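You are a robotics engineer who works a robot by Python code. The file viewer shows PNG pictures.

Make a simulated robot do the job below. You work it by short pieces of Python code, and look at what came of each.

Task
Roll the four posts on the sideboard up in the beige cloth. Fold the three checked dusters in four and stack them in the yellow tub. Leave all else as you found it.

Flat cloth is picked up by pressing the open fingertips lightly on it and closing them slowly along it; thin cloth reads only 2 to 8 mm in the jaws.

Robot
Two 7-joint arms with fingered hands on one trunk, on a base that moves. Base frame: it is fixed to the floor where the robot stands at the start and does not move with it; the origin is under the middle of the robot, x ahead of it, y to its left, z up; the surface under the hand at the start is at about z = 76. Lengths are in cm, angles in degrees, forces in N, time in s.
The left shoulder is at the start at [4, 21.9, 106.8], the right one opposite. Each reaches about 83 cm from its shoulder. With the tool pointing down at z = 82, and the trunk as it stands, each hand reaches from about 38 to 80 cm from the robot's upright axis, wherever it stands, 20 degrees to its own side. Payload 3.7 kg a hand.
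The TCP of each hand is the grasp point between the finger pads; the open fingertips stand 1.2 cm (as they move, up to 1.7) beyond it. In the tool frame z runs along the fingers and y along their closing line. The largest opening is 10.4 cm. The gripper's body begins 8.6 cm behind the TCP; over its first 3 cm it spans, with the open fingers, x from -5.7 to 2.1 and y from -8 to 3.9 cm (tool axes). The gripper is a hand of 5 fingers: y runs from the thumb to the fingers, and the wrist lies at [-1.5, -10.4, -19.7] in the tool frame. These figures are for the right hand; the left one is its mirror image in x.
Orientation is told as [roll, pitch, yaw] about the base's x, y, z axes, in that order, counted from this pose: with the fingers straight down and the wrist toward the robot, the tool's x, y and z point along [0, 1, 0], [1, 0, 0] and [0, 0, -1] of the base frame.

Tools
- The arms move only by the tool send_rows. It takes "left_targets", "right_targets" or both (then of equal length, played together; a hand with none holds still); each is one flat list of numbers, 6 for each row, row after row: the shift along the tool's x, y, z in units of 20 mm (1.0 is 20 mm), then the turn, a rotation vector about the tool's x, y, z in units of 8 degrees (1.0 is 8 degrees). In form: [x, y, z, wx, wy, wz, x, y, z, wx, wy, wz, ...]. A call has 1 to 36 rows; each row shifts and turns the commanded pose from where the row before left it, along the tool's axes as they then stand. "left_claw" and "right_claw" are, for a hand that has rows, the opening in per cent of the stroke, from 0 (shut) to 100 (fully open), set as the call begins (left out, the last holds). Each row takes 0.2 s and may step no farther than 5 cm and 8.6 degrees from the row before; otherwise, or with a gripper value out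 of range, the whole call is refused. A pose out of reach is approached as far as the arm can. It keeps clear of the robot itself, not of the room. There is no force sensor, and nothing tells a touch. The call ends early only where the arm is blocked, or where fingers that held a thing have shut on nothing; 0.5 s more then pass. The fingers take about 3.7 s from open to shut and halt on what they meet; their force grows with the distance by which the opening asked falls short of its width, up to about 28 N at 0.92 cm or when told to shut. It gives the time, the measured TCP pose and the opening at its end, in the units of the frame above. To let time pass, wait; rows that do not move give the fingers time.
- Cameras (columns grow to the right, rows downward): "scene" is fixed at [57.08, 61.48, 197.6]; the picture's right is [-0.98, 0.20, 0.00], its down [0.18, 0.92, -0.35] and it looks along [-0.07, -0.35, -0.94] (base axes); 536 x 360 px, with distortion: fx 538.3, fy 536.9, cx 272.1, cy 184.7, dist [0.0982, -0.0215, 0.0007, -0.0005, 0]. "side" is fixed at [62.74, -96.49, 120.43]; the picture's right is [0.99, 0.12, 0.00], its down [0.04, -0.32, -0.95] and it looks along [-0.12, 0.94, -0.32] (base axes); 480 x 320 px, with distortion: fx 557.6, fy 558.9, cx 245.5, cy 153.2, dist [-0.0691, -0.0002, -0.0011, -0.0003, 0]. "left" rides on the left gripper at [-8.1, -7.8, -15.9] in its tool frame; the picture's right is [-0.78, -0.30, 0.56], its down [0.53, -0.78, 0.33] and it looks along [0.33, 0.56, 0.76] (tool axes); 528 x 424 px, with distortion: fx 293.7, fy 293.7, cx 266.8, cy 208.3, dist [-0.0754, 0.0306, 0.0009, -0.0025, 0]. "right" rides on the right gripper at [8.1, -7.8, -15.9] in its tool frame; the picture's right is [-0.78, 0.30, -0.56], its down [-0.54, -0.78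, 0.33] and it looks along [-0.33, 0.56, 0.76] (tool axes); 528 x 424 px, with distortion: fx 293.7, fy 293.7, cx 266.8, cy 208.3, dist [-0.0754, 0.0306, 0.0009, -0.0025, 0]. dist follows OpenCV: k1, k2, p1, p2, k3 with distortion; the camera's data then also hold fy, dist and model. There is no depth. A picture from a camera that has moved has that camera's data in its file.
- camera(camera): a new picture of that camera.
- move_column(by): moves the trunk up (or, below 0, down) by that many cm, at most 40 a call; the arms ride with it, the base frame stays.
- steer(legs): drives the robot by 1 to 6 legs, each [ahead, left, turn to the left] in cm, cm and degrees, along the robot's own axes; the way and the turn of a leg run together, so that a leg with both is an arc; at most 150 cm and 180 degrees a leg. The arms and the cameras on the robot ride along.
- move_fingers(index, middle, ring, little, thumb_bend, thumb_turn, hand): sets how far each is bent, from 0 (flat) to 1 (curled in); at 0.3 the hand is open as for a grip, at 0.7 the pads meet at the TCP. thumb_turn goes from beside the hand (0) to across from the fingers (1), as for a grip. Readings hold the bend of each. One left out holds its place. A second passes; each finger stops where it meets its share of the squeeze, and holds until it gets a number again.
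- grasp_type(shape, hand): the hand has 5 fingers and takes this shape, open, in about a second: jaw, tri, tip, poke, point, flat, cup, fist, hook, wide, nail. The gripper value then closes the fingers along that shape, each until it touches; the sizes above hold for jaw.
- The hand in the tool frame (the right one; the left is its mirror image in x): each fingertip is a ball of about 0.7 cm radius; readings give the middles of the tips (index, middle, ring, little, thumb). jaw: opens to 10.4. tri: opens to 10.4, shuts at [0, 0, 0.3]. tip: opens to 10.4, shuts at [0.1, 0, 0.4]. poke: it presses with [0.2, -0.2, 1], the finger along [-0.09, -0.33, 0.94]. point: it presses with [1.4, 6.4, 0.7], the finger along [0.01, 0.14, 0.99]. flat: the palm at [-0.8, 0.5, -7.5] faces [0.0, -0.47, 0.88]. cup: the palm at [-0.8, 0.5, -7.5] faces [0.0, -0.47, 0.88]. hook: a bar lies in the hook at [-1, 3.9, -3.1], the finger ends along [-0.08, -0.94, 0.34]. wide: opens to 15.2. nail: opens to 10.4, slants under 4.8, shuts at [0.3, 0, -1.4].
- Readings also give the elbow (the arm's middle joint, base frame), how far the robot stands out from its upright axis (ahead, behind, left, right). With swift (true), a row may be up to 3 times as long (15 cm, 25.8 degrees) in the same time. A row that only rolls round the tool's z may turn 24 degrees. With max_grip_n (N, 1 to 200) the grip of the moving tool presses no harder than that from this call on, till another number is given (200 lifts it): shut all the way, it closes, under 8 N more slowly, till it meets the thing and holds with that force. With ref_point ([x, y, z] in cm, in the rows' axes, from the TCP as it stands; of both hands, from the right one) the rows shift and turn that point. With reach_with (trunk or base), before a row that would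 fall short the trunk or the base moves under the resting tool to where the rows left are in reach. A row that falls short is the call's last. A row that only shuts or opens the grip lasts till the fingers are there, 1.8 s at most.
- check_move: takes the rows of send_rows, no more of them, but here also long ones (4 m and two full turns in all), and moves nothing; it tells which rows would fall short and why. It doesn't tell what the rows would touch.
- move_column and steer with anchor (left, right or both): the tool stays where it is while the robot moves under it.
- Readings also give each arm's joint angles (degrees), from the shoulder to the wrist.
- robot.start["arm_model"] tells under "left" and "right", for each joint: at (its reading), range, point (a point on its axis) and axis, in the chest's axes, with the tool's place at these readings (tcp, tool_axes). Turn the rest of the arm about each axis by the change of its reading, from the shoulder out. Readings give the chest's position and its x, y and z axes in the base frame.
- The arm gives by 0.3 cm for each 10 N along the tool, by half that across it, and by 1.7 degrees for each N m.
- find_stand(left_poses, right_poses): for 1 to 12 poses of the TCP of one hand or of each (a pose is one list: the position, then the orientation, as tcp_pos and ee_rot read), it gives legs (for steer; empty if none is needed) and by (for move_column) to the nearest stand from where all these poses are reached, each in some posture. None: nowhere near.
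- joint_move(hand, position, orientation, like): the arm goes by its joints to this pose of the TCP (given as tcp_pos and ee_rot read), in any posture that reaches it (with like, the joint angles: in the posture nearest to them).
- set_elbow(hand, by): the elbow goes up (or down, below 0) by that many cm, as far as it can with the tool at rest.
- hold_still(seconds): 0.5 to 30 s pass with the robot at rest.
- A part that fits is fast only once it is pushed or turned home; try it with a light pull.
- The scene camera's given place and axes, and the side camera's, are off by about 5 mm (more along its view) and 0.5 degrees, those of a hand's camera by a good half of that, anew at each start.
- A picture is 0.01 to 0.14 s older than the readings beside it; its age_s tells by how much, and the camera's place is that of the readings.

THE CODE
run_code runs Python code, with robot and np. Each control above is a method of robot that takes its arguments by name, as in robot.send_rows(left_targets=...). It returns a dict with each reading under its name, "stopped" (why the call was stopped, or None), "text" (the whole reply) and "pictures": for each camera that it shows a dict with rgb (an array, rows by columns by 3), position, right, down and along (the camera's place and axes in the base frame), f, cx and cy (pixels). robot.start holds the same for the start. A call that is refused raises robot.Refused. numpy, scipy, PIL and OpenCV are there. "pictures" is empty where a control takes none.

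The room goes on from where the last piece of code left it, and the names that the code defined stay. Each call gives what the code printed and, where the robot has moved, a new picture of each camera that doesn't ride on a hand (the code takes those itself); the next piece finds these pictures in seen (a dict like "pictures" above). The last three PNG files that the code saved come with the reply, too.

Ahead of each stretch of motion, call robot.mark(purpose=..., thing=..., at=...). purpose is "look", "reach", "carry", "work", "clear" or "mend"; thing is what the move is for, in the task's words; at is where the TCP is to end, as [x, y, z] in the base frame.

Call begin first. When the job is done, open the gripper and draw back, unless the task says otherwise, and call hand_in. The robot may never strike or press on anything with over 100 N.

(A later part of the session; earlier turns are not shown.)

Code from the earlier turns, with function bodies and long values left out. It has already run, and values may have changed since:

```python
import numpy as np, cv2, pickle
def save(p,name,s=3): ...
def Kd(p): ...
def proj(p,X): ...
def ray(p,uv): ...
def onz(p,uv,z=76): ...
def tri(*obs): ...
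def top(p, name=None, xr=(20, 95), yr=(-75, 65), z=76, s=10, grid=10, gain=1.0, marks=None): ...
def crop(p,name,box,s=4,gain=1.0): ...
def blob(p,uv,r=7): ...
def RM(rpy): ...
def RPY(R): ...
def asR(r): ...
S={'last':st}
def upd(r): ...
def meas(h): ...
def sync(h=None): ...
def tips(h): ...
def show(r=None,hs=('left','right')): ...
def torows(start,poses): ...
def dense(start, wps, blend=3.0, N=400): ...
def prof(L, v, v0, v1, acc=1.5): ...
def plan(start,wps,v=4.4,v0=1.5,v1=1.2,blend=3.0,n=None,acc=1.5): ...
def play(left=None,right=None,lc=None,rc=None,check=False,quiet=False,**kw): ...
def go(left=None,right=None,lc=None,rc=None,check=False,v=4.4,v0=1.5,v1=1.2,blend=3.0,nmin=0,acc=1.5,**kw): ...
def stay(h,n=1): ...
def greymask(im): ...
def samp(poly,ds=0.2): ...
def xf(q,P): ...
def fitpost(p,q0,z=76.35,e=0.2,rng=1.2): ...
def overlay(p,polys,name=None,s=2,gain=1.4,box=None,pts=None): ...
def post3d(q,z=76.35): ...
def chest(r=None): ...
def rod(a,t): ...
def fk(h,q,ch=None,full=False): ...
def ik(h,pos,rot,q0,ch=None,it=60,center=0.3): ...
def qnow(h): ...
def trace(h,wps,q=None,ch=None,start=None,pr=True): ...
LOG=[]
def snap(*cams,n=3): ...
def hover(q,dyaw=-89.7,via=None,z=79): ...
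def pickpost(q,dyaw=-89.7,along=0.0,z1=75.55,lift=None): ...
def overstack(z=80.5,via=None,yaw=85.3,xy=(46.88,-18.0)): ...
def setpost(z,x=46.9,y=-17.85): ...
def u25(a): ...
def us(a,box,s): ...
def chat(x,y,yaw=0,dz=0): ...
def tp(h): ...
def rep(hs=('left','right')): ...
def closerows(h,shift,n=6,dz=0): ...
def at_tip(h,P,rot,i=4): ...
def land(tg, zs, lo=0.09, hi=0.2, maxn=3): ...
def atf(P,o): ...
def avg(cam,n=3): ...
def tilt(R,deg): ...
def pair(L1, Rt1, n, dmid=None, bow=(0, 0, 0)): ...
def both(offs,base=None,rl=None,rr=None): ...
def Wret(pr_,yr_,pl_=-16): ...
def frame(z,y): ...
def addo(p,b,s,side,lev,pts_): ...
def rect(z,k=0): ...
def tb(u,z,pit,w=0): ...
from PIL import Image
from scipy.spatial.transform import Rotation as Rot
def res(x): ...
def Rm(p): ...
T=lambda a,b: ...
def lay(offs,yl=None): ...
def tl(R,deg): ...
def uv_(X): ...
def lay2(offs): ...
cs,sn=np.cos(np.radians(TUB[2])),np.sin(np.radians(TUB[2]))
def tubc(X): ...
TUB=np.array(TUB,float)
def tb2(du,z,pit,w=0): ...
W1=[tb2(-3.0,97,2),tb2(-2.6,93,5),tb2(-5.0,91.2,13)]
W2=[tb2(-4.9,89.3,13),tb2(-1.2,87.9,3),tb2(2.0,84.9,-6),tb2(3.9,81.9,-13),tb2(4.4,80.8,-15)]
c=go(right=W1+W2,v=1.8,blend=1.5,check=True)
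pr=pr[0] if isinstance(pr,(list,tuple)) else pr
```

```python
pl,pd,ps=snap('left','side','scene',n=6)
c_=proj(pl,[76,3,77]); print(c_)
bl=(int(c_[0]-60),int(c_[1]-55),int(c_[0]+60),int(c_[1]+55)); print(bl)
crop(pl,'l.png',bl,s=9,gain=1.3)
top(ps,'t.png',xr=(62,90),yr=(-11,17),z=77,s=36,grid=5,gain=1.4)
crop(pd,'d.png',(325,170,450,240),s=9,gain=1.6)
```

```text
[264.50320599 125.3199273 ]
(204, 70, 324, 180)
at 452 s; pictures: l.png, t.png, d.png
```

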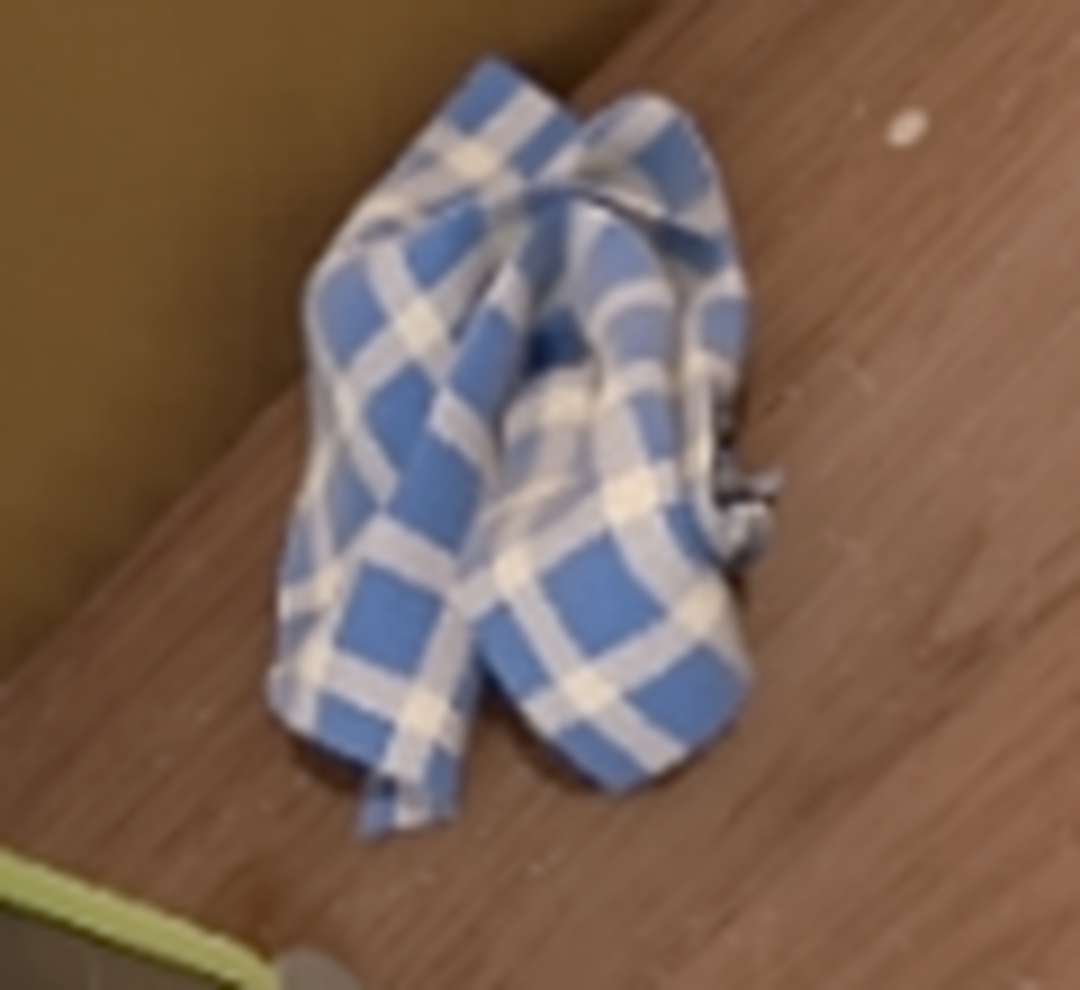

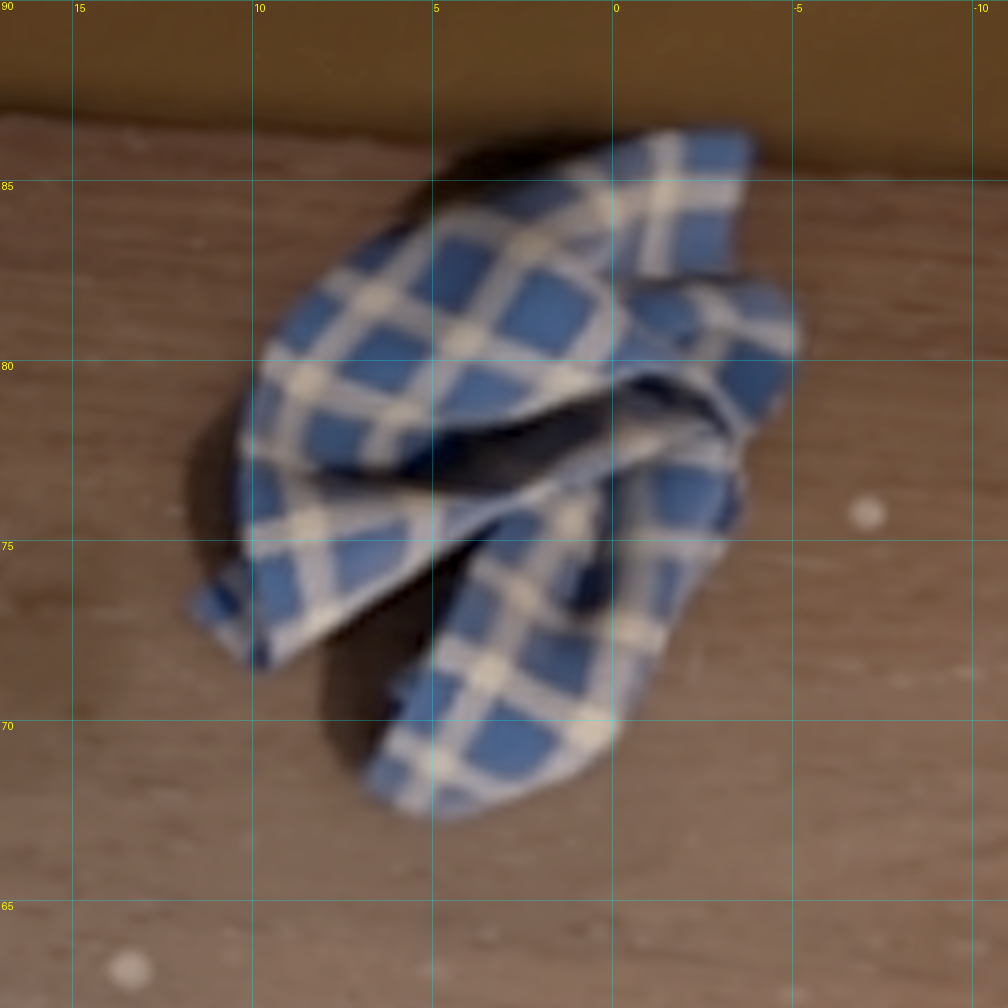

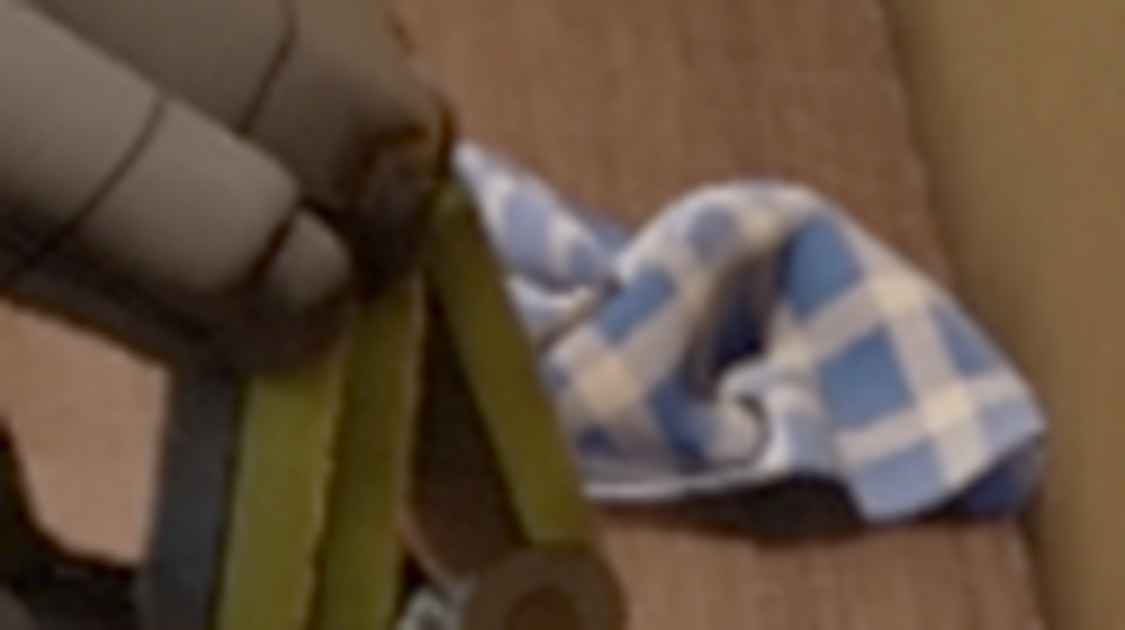

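```python
Bc=np.array([76,3,78.])
cand=[]
for i,(cam,p,rd) in enumerate(LOG):
    if cam not in('left','right'): continue
    try: uv=proj(p,Bc)
    except Exception: continue
    if not np.all(np.isfinite(uv)) or not(20<uv[0]<508 and 20<uv[1]<404): continue
    d=np.array(p['position'])-Bc; D=np.linalg.norm(d); rr=int(294*11/D)
    x0,y0=int(uv[0]),int(uv[1]); im=p['rgb'][max(0,y0-rr):y0+rr,max(0,x0-rr):x0+rr].astype(int)
    nb=((im[...,2]>im[...,0]+15)).sum()
    cand.append((nb,i,cam,rd['time_s'],round(D),round(np.degrees(np.arctan2(d[1],d[0]))),round(np.degrees(np.arcsin(d[2]/D)))))
cand.sort(reverse=True)
seen_=set()
for c_ in cand:
    k=(c_[4],c_[5],c_[6])
    if k in seen_: continue
    seen_.add(k); print(c_)
    if len(seen_)>30: break
```

```text
(np.int64(6945), 241, 'right', 300.6, 30, 176, 41)
(np.int64(3794), 80, 'left', 108.2, 39, -148, 32)
(np.int64(3110), 3, 'right', 0.0, 43, -168, 54)
(np.int64(3007), 148, 'right', 183.2, 43, 161, 36)
(np.int64(2945), 145, 'right', 178.1, 43, 168, 39)
(np.int64(2497), 216, 'left', 259.3, 61, 165, 52)
(np.int64(2471), 83, 'left', 111.9, 36, -140, 39)
(np.int64(2409), 158, 'left', 193.8, 47, 134, 39)
(np.int64(2297), 131, 'left', 161.7, 42, 127, 28)
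(np.int64(2284), 230, 'left', 284.7, 61, 164, 52)
(np.int64(2102), 14, 'left', 13.6, 48, 134, 16)
(np.int64(2041), 305, 'right', 406.2, 42, 154, 43)
(np.int64(2024), 10, 'left', 10.8, 48, 135, 17)
(np.int64(1998), 13, 'left', 12.7, 48, 134, 17)
(np.int64(1972), 77, 'left', 105.8, 47, -158, 30)
(np.int64(1852), 11, 'left', 11.7, 49, 134, 18)
(np.int64(1806), 6, 'left', 6.3, 49, 135, 18)
(np.int64(1798), 112, 'left', 137.5, 53, -160, 19)
(np.int64(1792), 135, 'left', 164.6, 47, 134, 36)
(np.int64(1649), 163, 'right', 196.5, 47, 172, 22)
(np.int64(1629), 122, 'left', 148.1, 52, 141, 33)
(np.int64(1602), 237, 'right', 297.7, 51, -178, 35)
(np.int64(1570), 109, 'left', 134.8, 47, -156, 25)
(np.int64(1558), 283, 'left', 379.1, 69, 153, 58)
(np.int64(1549), 171, 'right', 202.2, 47, 169, 20)
(np.int64(1514), 20, 'left', 21.0, 49, -143, 17)
(np.int64(1496), 162, 'left', 196.5, 54, 147, 17)
(np.int64(1490), 59, 'left', 79.0, 48, -141, 19)
(np.int64(1457), 66, 'left', 93.7, 53, -165, 17)
(np.int64(1432), 69, 'left', 97.2, 53, -164, 20)
(np.int64(1426), 56, 'left', 77.9, 47, -140, 20)
at 452 s; pictures: none, as the robot has not moved
```

```python
def bview(i,rad=12,size=700):
    p=LOG[i][1]; uv=proj(p,Bc); D=np.linalg.norm(np.array(p['position'])-Bc); rr=int(p['f']*rad/D*1.15)
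    b=(int(uv[0])-rr,int(uv[1])-rr,int(uv[0])+rr,int(uv[1])+rr)
    im=Image.fromarray(np.clip(p['rgb']*1.3,0,255).astype(np.uint8)).crop(b).resize((size,size),Image.LANCZOS)
    print(i,b,size/(2*rr)); return im
def sheet(ims,name):
    W=Image.new('RGB',(sum(i.size[0] for i in ims),ims[0].size[1])); x=0
    for i in ims: W.paste(i,(x,0)); x+=i.size[0]
    W.save(name)
sheet([bview(241),bview(80)],'a.png'); sheet([bview(3),bview(83)],'b.png'); sheet([bview(131),bview(14)],'c.png')
```

```text
241 (259, -71, 527, 197) 2.611940298507463
80 (-42, 70, 166, 278) 3.3653846153846154
3 (50, 34, 238, 222) 3.723404255319149
83 (-5, 99, 217, 321) 3.1531531531531534
131 (193, -74, 385, 118) 3.6458333333333335
14 (-23, 111, 145, 279) 4.166666666666667
at 452 s; pictures: a.png, b.png, c.png
```

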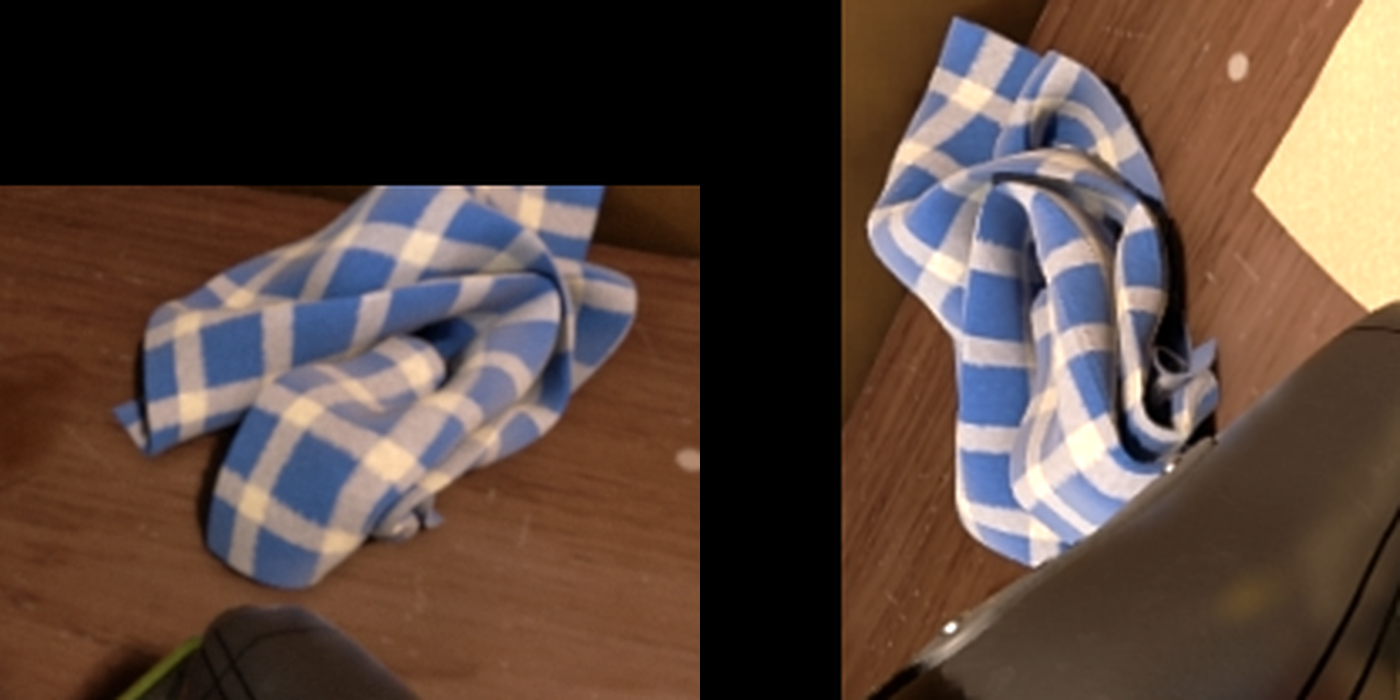

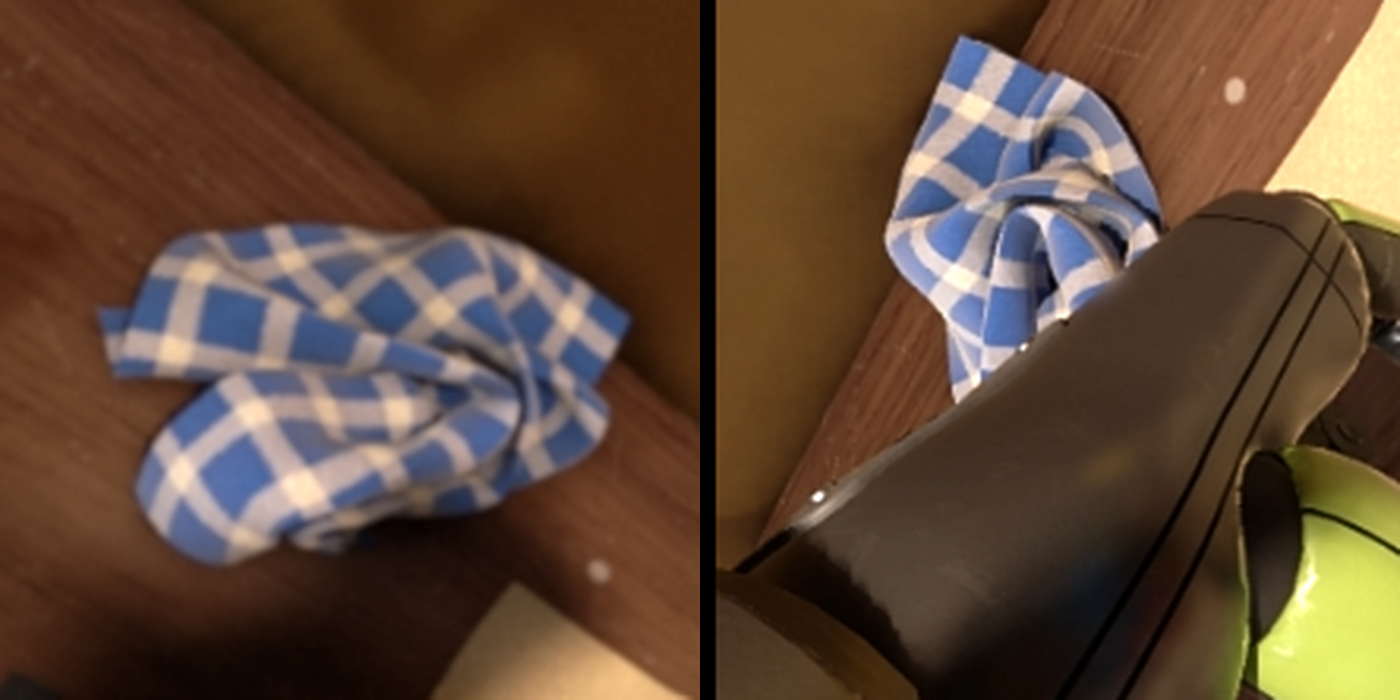

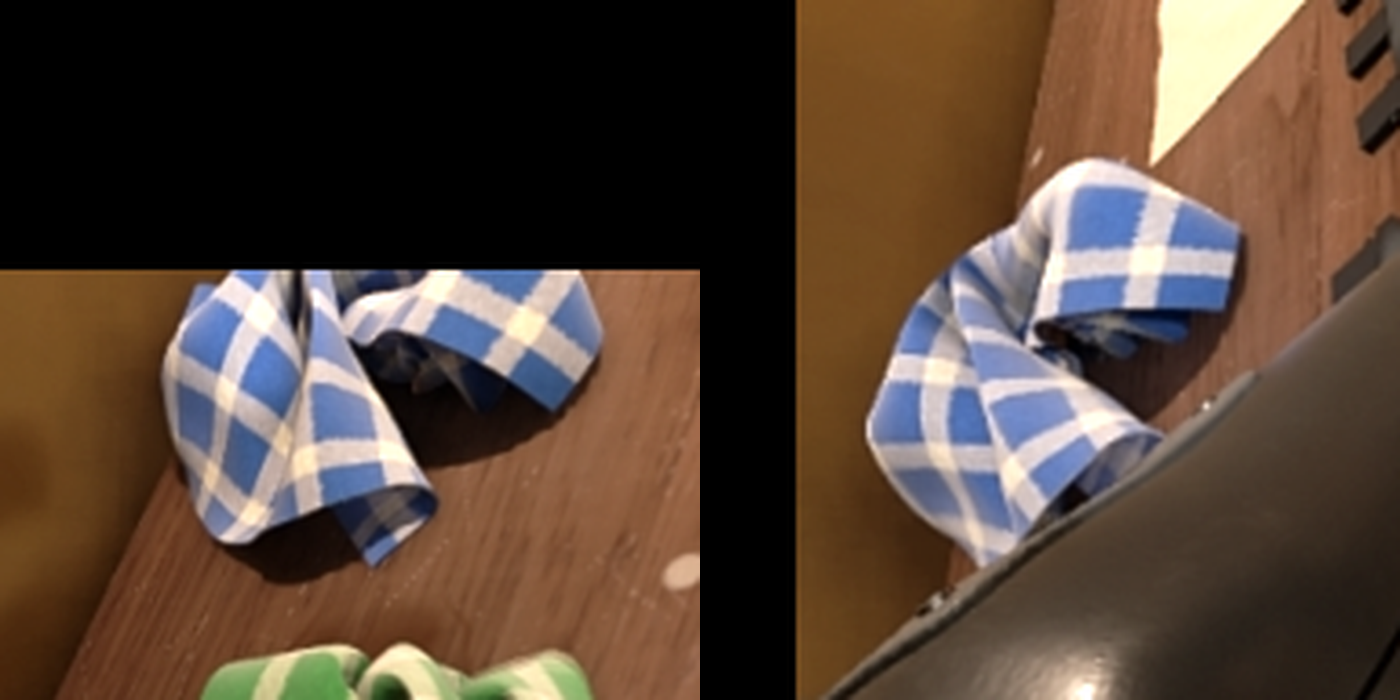

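```python
def bx_(x0,y0,s): return lambda a: np.array([x0+(a[0]+.5)/s-.5,y0+(a[1]+.5)/s-.5])
f131=bx_(193,-74,3.6458); f14=bx_(-23,111,4.1667); f241=bx_(259,-71,2.612); f3=bx_(50,34,3.7234); fl=bx_(204,70,9)
sc=lambda x,y: proj(ps,[x,y,77])
P131,P14,P241,P3=[LOG[i][1] for i in (131,14,241,3)]
pts={'A':[(P131,f131((555,410))),(P14,f14((525,310))),(ps,sc(68.0,6.8)),(pl,fl((615,795)))],
 'c11':[(P131,f131((525,322))),(P14,f14((445,262))),(P241,f241((250,505))),(ps,sc(68.8,4.7)),(pl,fl((592,690))),(P3,f3((182,472)))],
 'c12':[(P131,f131((440,285))),(P241,f241((305,410))),(ps,sc(71.4,3.4)),(pl,fl((515,572))),(P3,f3((250,410)))],
 'c21':[(P241,f241((340,545))),(ps,sc(69.8,0.5)),(pl,fl((700,615))),(P3,f3((250,540)))],
 'c22':[(P241,f241((388,457))),(ps,sc(72.5,-0.5)),(pl,fl((632,495))),(P3,f3((305,487)))],
 'B':[(P131,f131((373,565))),(ps,sc(73.2,11.7)),(pl,fl((357,835))),(P241,f241((113,410)))],
 'C':[(ps,sc(86.3,-3.9)),(pl,fl((490,55))),(P3,f3((630,315)))]}
BP={}
for k,o in pts.items():
    X,e=tri(*o); BP[k]=X; print(k,X,e)
```

```text
A [68.29  6.65 76.8 ] [0.11, 0.11, 0.27, 0.3]
c11 [68.82  5.05 78.52] [0.13, 0.38, 0.26, 0.36, 0.42, 0.65]
c12 [71.15  4.33 79.91] [0.12, 0.3, 0.43, 0.51, 0.52]
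c21 [68.76  1.96 77.97] [0.41, 1.24, 0.81, 0.84]
c22 [71.28  1.35 78.96] [0.24, 1.19, 0.66, 1.15]
B [73.55 10.98 76.28] [0.04, 0.45, 0.44, 0.46]
C [86.16 -3.87 78.12] [0.52, 0.56, 0.59]
at 452 s; pictures: none, as the robot has not moved
```

```python
def bz(i,X,rad,size=600,gamma=0.6):
    p=LOG[i][1] if isinstance(i,int) else i
    uv=proj(p,X); D=np.linalg.norm(np.array(p['position'])-X); rr=max(8,int(p['f']*rad/D*1.15))
    b=(int(uv[0])-rr,int(uv[1])-rr,int(uv[0])+rr,int(uv[1])+rr)
    im=Image.fromarray(np.clip((p['rgb']/255.)**gamma*255*1.1,0,255).astype(np.uint8)).crop(b).resize((size,size),Image.BICUBIC)
    print(i if isinstance(i,int) else '',b,round(size/(2*rr),3)); return im
X=np.array([70.5,5.5,77.5])
sheet([bz(131,X,6),bz(14,X,6)],'a.png'); sheet([bz(158,X,6),bz(135,X,6)],'b.png'); sheet([bz(80,np.array([72,0,77.]),6),bz(20,np.array([72,0,77.]),6)],'c.png')
```

```text
131 (273, -25, 379, 81) 5.66
14 (40, 139, 134, 233) 6.383
158 (364, 58, 456, 150) 6.522
135 (273, 49, 367, 143) 6.383
80 (44, 116, 158, 230) 5.263
20 (52, 131, 142, 221) 6.667
at 452 s; pictures: a.png, b.png, c.png
```

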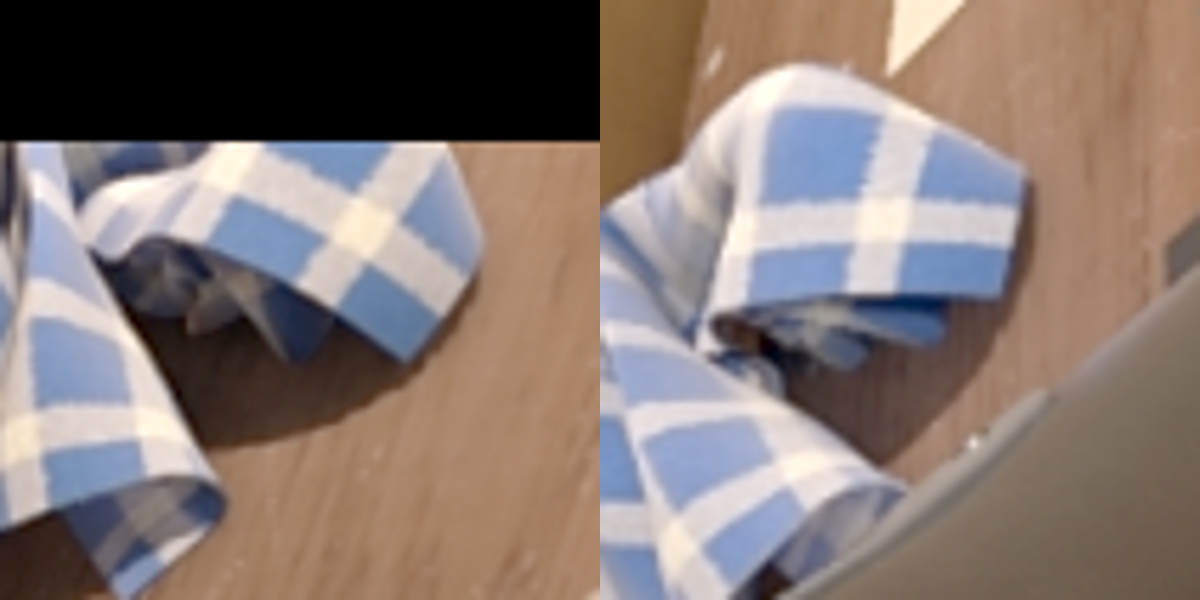

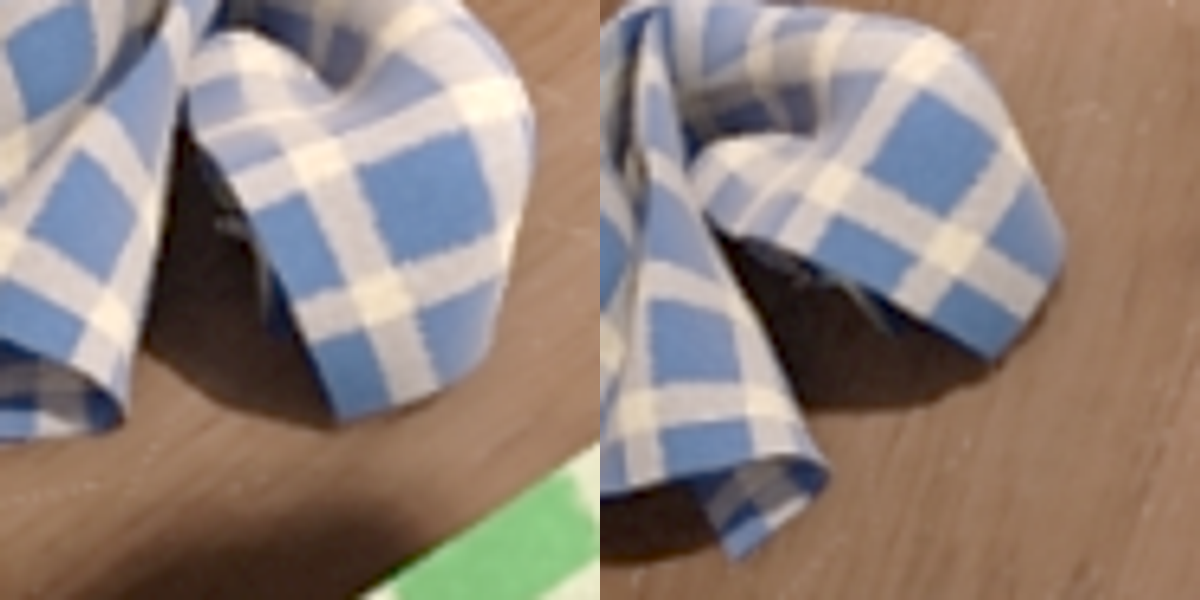

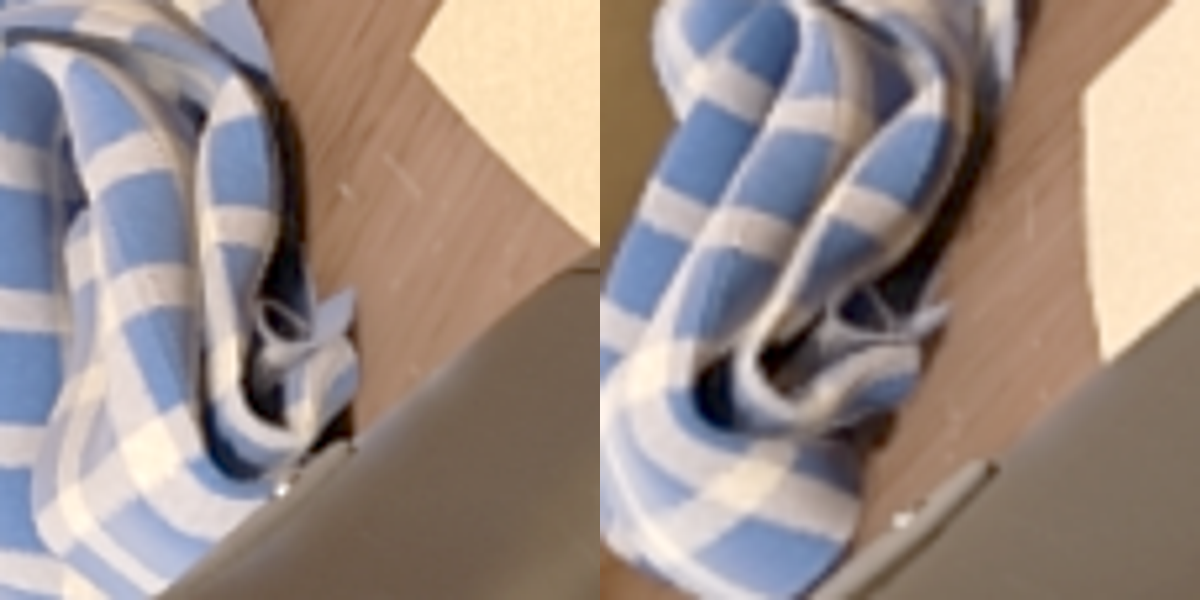

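```python
V={131:bx_(273,-25,5.66),14:bx_(40,139,6.383),158:bx_(364,58,6.522),135:bx_(273,49,6.383)}
O_={'A':[(408,362),(403,298),(338,420),(392,360)],'s1':[(318,300),(270,297),(300,322),(318,310)],'s2':[(185,243),(120,313),(238,195),(205,252)],
'd1':[(452,312),(412,228),(412,398),(432,310)],'fold':[(485,240),(428,178),(480,365),(467,245)],'inner':[(297,362),(345,342),(268,335),(295,338)],
'c11':[(368,232),(283,225),(383,298),(358,248)],'c12':[(235,178),(140,228),(318,160),(235,187)]}
for k,o in O_.items():
    X,e=tri(*[(LOG[i][1],V[i](a)) for i,a in zip(V,o)]); BP[k]=X; print(k,X,e)
print([ (i,LOG[i][2]['robot x, y, heading']) for i in V])
for k in ['A','c11','c12']: print(k,onz(ps,proj(ps,BP[k]),77).round(1))
```

```text
A [68.53  6.56 76.61] [0.09, 0.02, 0.06, 0.08]
s1 [69.49  6.69 78.58] [0.11, 0.1, 0.11, 0.13]
s2 [71.51  6.27 80.25] [0.13, 0.14, 0.11, 0.22]
d1 [67.77  5.55 76.82] [0.2, 0.15, 0.02, 0.09]
fold [67.53  3.93 76.66] [0.04, 0.04, 0.08, 0.12]
inner [71.35  5.33 76.22] [0.02, 0.1, 0.1, 0.07]
c11 [68.71  5.51 78.79] [0.14, 0.1, 0.03, 0.11]
c12 [70.98  4.76 80.3 ] [0.26, 0.16, 0.09, 0.07]
[(131, [0.24, 16.29, -4.3]), (14, [-0.26, -0.07, 0.1]), (158, [0.24, 16.29, -4.3]), (135, [0.24, 16.29, -4.3])]
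A [68.5  6.7 77. ]
c11 [68.9  4.7 77. ]
c12 [71.4  3.2 77. ]
at 452 s; pictures: none, as the robot has not moved
```

```python
print(chest())
def chs(x,y,hd,z=106.7):
    c0=chest()
    Rh=Rot.from_euler('z',hd-0.1,degrees=True).as_matrix()
    return (np.array([x,y,z]),Rh if np.allclose(c0[1][:,0][:2],[0.997,-0.07],atol=0.02) else Rh.T)
def RA(yaw,pit,roll):
    return RM([0,pit,yaw])@Rot.from_euler('z',roll,degrees=True).as_matrix()
for rl in (28,-28):
    R_=RA(-62,-48,rl); print(rl,R_.T.round(2),RPY(R_).round())
```

```text
(array([ -2.37, -21.12, 106.69]), array([[ 0.9973,  0.0736,  0.0016],
       [-0.0736,  0.9973,  0.0005],
       [-0.0015, -0.0006,  1.    ]]))
28 [[ 0.93  0.14  0.35]
 [-0.14 -0.74  0.66]
 [ 0.35 -0.66 -0.67]] [  28.  -41. -100.]
-28 [[ 0.63  0.69 -0.35]
 [ 0.69 -0.3   0.66]
 [ 0.35 -0.66 -0.67]] [-28. -41. -24.]
at 452 s; pictures: none, as the robot has not moved
```

```python
RAp=RA(-62,-48,28)
GA=np.array([69.9,5.0,79.1])
def path_ik(h,wps,ch,q,start):
    pts=plan(start,wps); worst=0
    for P_,R_ in pts:
        q,e,jp=ik(h,P_,R_,q,ch); worst=max(worst,e)
    return q,worst,jp
for (x,y,hd,z) in [(0.6,13,-16,106.7),(0.6,13,-20,106.7),(0.6,16,-12,106.7),(0.6,16,-5,106.7),(0.6,16,-5,96)]:
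    ch=chs(x,y,hd,z); q0=qnow('left'); P0,T0=fk('left',q0,ch)[:2]
    q,w,jp=path_ik('left',[(GA+[-3,9,4],RAp),(GA+[0,4,0],RAp),(GA,RAp)],ch,q0,(P0,T0))
    print((x,y,hd,z),P0.round(),q.round(),round(float(w),2),'elb',jp[3].round(),'wr',jp[5].round())
print('cam',GA+RAp@[-8.1,-7.8,-15.9])
print(robot.find_stand(left_poses=[list(GA)+list(RPY(RAp))]).get('text'))
```

```text
(0.6, 13, -16, 106.7) [48. 35. 99.] [  54.    9.   -2.   32.   90.  -69. -112.] 0.0 elb [37. 30. 90.] wr [66. 26. 86.]
(0.6, 13, -20, 106.7) [50. 32. 99.] [  48.   14.   -1.   42.   91.  -69. -107.] 0.0 elb [37. 31. 88.] wr [66. 26. 86.]
(0.6, 16, -12, 106.7) [47. 41. 99.] [  67.    1.    7.    6.   82.  -66. -125.] 0.35 elb [38. 31. 96.] wr [65. 26. 86.]
(0.6, 16, -5, 106.7) [43. 47. 99.] [  63.   -6.   -4.   17.   87.  -63. -119.] 2.84 elb [35. 31. 94.] wr [63. 25. 87.]
(0.6, 16, -5, 96) [43. 47. 89.] [  77.   -6.    2.    8.   81.  -67. -113.] 0.25 elb [37. 31. 91.] wr [66. 26. 86.]
cam [57.91319584 20.11001545 81.79517331]
legs: [[0.0, 22.5, 0.0], [0.0, 0.0, -60.0]]
by: -20.0
at 452 s; pictures: scene, side
```

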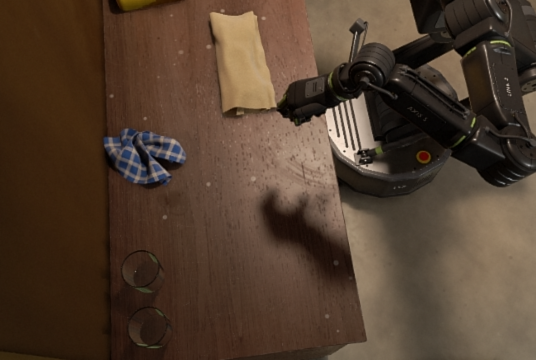

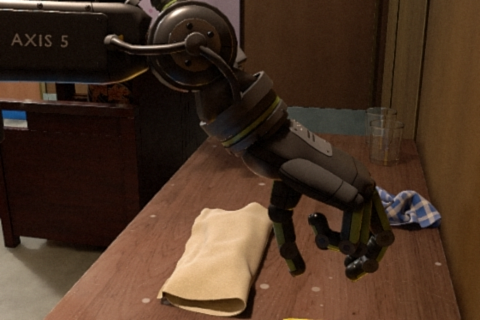

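```python
from PIL import ImageDraw
ang=np.radians(np.arange(0,361,10))
bx0,by0,_=S['last']['robot x, y, heading']
polys=[np.c_[bx0+r_*np.cos(ang),by0+r_*np.sin(ang),np.full(len(ang),z_)] for r_,z_ in [(28,22)]]
overlay(ps,polys,'s.png',s=5,gain=1.5,box=(300,20,500,220))
print(S['last']['stands out'], robot.start['stands out'])
```

```text
[75.0, 40.0, 60.0, 45.0] [67.0, 40.0, 58.0, 41.0]
at 452 s; pictures: s.png
```

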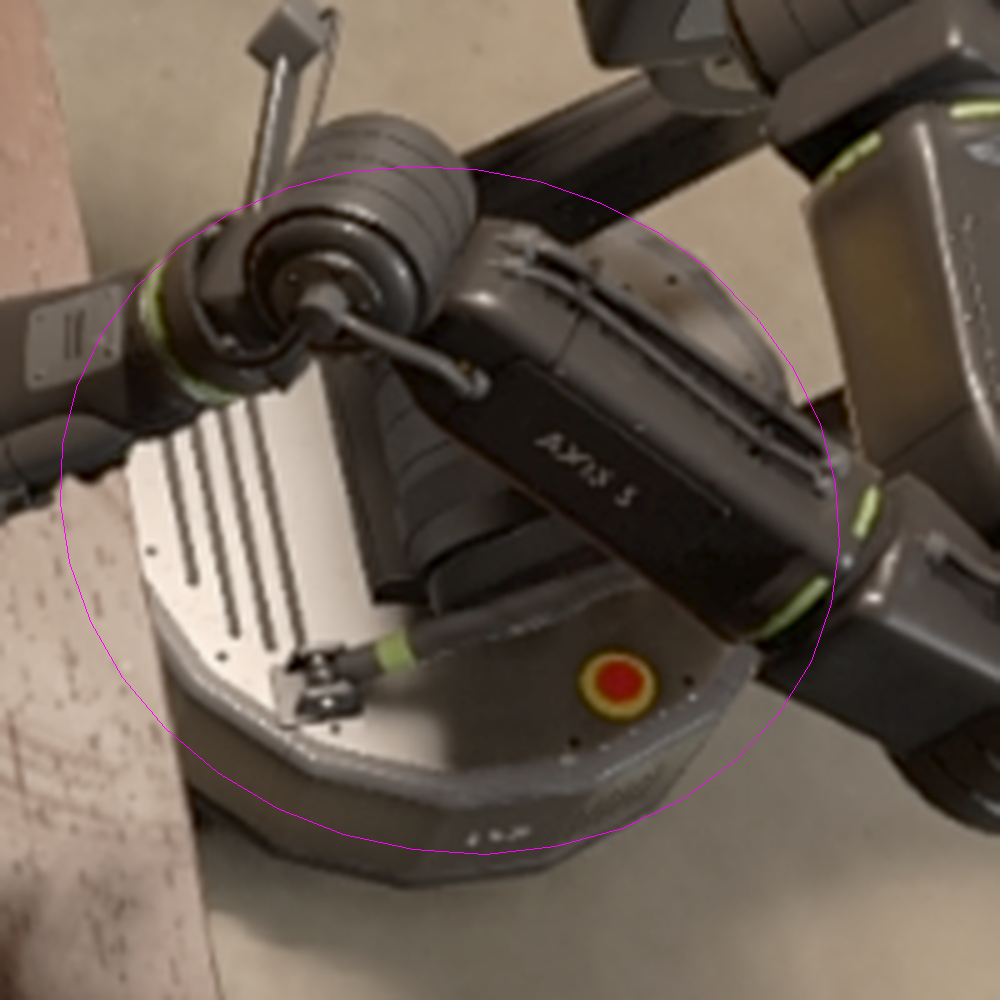

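```python
robot.mark(purpose='reach',thing='blue checked duster, first corner',at=[69.9,5.0,79.1])
r=robot.steer(legs=[[-4.1,33.8,-15.9]]); upd(r); sync(); show()
pl,pr=snap('left','right',n=3)
im=bz(pl,np.array([70.5,5.5,77.5]),8,size=800,gamma=0.8); im.save('l.png')
print([ (k,proj(pl,BP[k]).round(1)) for k in ['A','s1','s2','c11','c12','fold']])
c=go(left=[(GA+[-2,12,5],RAp),(GA+[0,4.5,0.3],RAp)],check=True)
```

```text
t 454.6 stopped None base [0.6, 12.3, -20.6] chest z 106.69
  left [50.4, 30.72, 99.01] [-0.2, 0.0, -31.1] gap 3.72 err [0. 0. 0.] q [133.9, 86.5, -109.6, 122.7, 88.9, -75.6, 27.1] elb [26.1, 59.9, 108.9]
  right [56.39, -35.92, 95.0] [0.1, -3.0, -13.1] gap 3.38 err [0. 0. 0.] q [110.3, 33.8, -116.1, 60.4, 99.2, -47.7, 19.7] elb [15.39, -33.79, 115.41]
 (285, 48, 385, 148) 8.0
[('A', array([343.6, 108.7])), ('s1', array([334.1, 101.2])), ('s2', array([321.5,  90.9])), ('c11', array([341.1,  95. ])), ('c12', array([328.6,  83.4])), ('fold', array([356.3,  96.2]))]
every row is in reach
left fingertips at the last pose, as now bent (base frame): [[68.9, 7.2, 80.5], [70.6, 7.4, 81.1], [70.4, 14.0, 83.6], [71.3, 14.6, 84.3], [70.4, 11.2, 77.5]]
at 455 s; pictures: scene, side, l.png
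```

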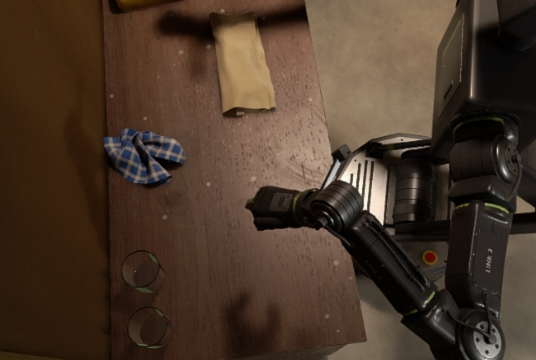

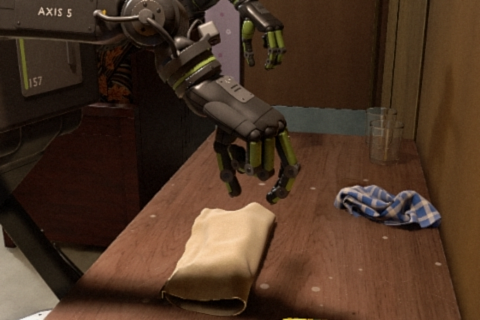

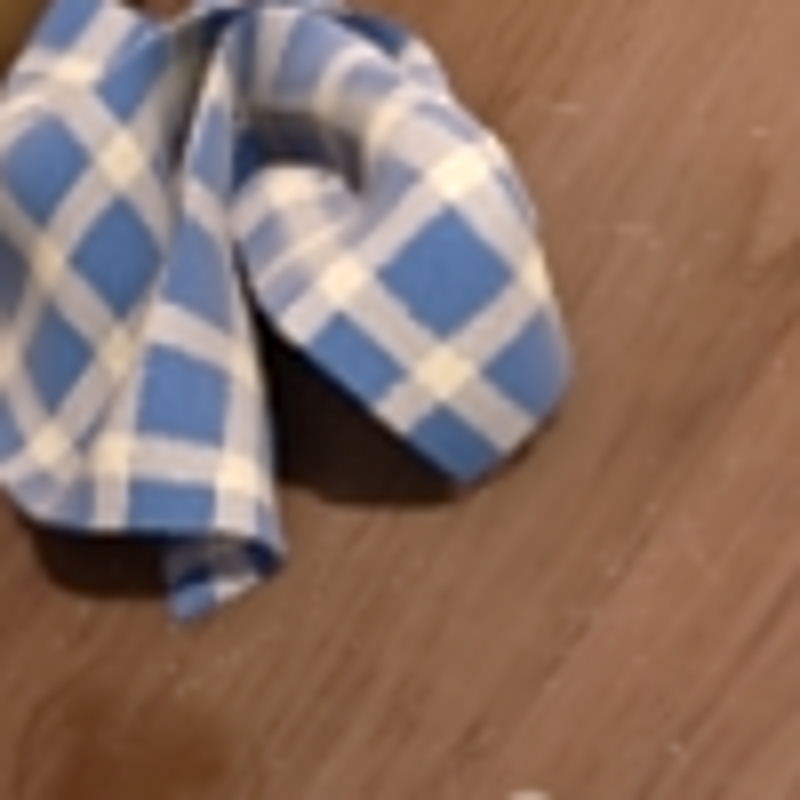

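```python
ap=np.array([-0.3,0.95,0])
pre=GA+3.5*ap+[0,0,0.5]
Lw=[(GA+[-5,12,7],RA(-58,-42,22)),(pre,RAp)]
c=go(left=Lw,check=True)
if 'short' not in c['text']:
    r=go(left=Lw,lc=35,blend=4,v1=0.9)
    rep(('left',))
    pl,pd,ps=snap('left','side','scene',n=3)
    crop(pl,'l.png',(200,130,420,350),s=5,gain=1.4)
    crop(pd,'d.png',(300,140,450,240),s=7,gain=1.5)
    top(ps,'t.png',xr=(55,88),yr=(-8,40),z=77,s=20,grid=5,gain=1.4)
    print([ (k,proj(pl,BP[k]).round(1)) for k in ['A','s1','s2','c11','c12','fold']])
```

```text
every row is in reach
left fingertips at the last pose, as now bent (base frame): [[67.8, 6.0, 80.7], [69.5, 6.2, 81.3], [69.3, 12.8, 83.8], [70.2, 13.4, 84.6], [69.3, 10.0, 77.7]]
t 458.5 stopped None base [0.6, 12.3, -20.6] chest z 106.65
  left [68.97, 8.29, 79.66] [27.3, -41.0, -100.3] gap 3.79 err [ 0.12 -0.04  0.06] q [51.7, 37.9, -50.8, 53.4, 144.6, -50.3, -113.7] elb [38.31, 41.19, 91.61]
    left tips [[-0.89, 2.46, 0.45], [0.86, 2.51, 0.41], [0.01, -2.56, 0.29]] world z [80.66 81.33 77.79]
[('A', array([313.7, 269.7])), ('s1', array([282.9, 264.3])), ('s2', array([251.8, 265.7])), ('c11', array([289.3, 246.6])), ('c12', array([259.9, 249.8])), ('fold', array([324.3, 240.3]))]
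at 458 s; pictures: scene, side, l.png, d.png, t.png
```

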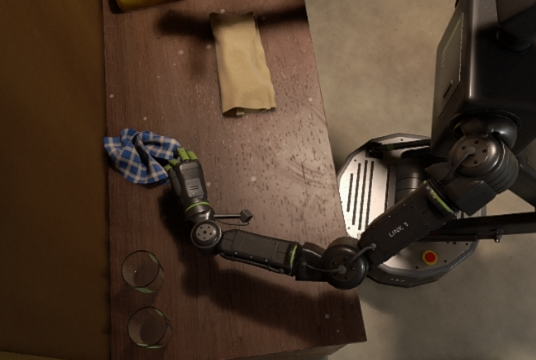

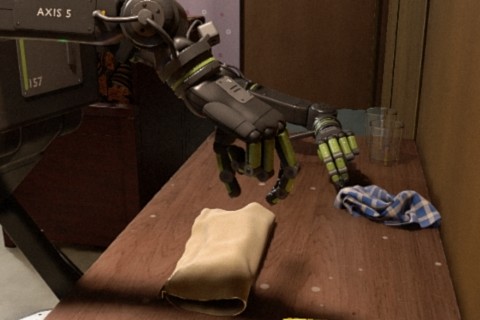

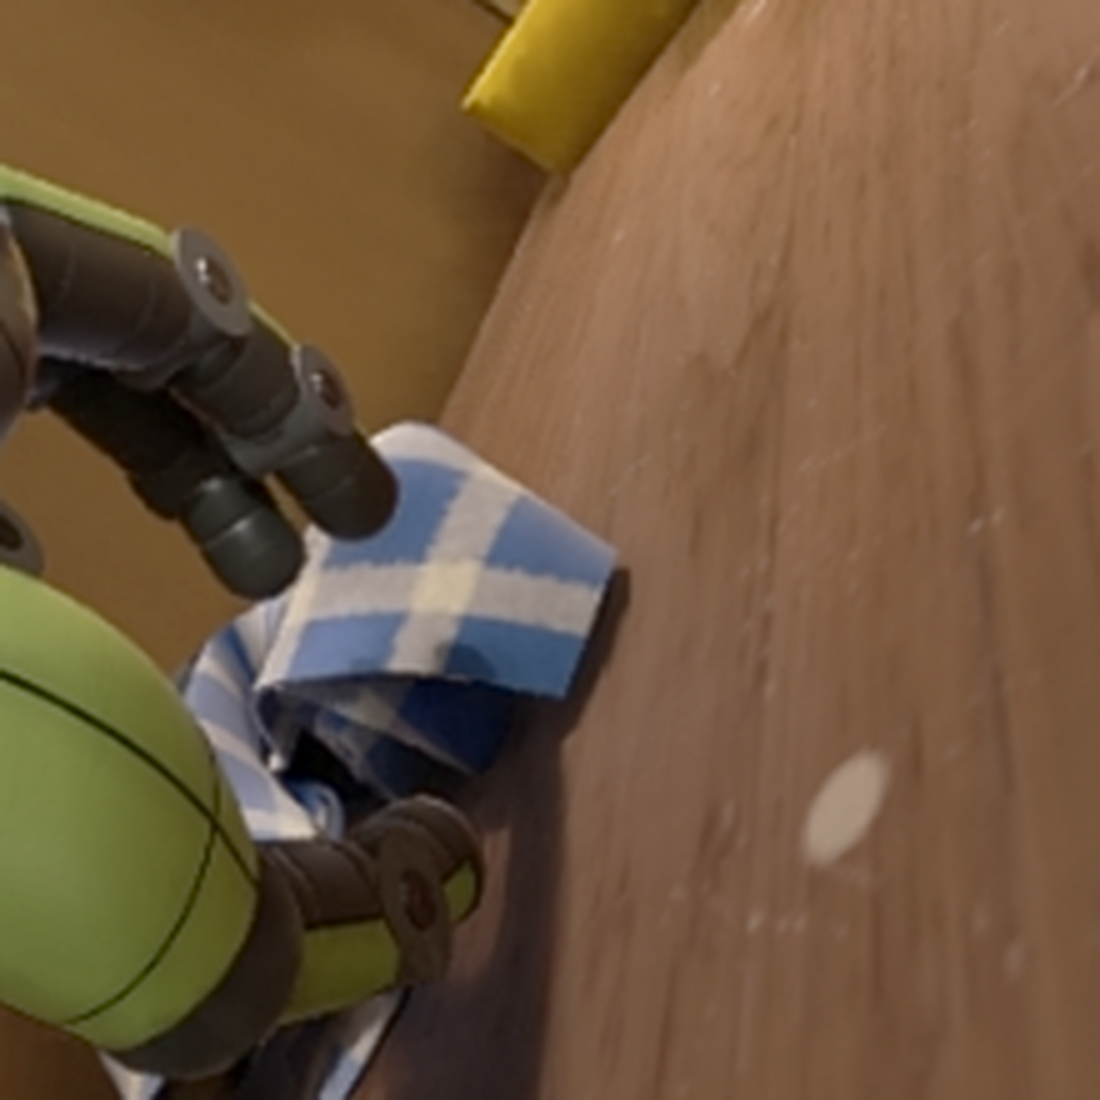

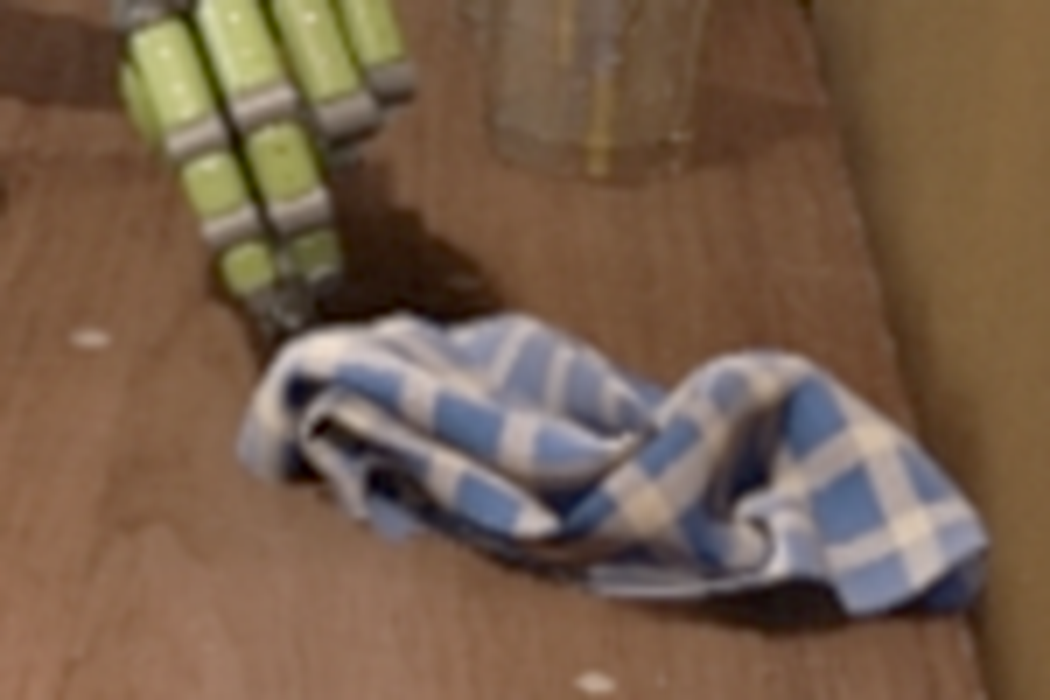

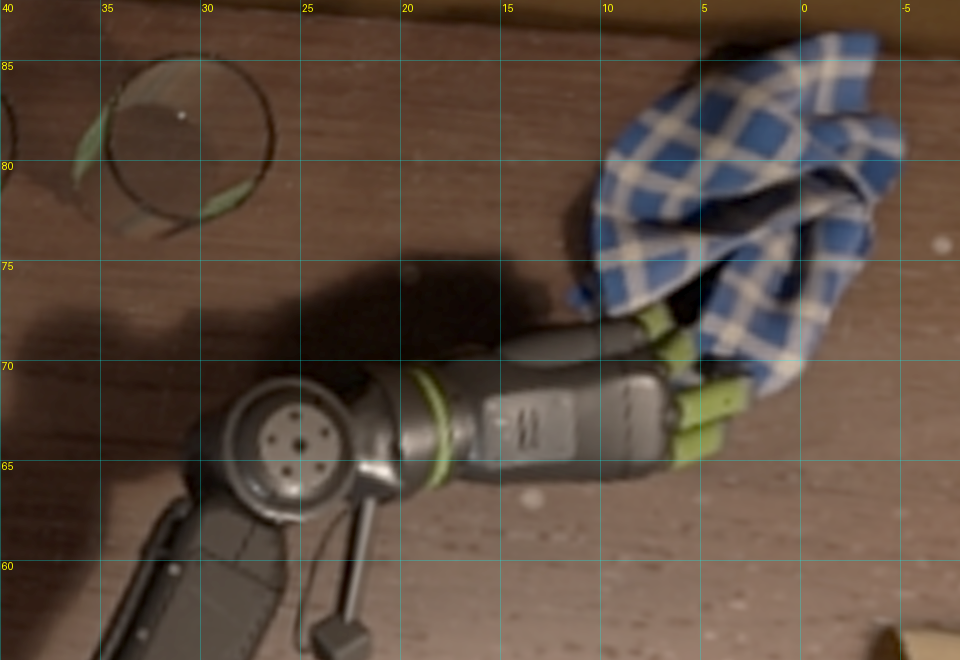

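```python
G1=np.array([69.85,4.7,79.3])
r=go(left=[(G1+[-0.15,1.6,0.05],RAp),(G1,RAp)],v=1.2,v0=0.8,v1=0.6,blend=0.7)
rep(('left',))
pl,pd=snap('left','side',n=2)
crop(pl,'l.png',(200,180,380,360),s=6,gain=1.5)
crop(pd,'d.png',(310,150,410,230),s=9,gain=1.5)
```

```text
t 459.8 stopped None base [0.6, 12.3, -20.6] chest z 106.66
  left [69.96, 4.56, 79.32] [27.7, -41.0, -100.6] gap 3.79 err [ 0.11 -0.14  0.02] q [53.4, 30.6, -47.4, 46.6, 138.8, -51.2, -113.4] elb [39.19, 37.2, 91.11]
    left tips [[-0.89, 2.46, 0.45], [0.86, 2.51, 0.41], [0.01, -2.56, 0.29]] world z [80.32 80.99 77.45]
at 460 s; pictures: scene, side, l.png, d.png
```

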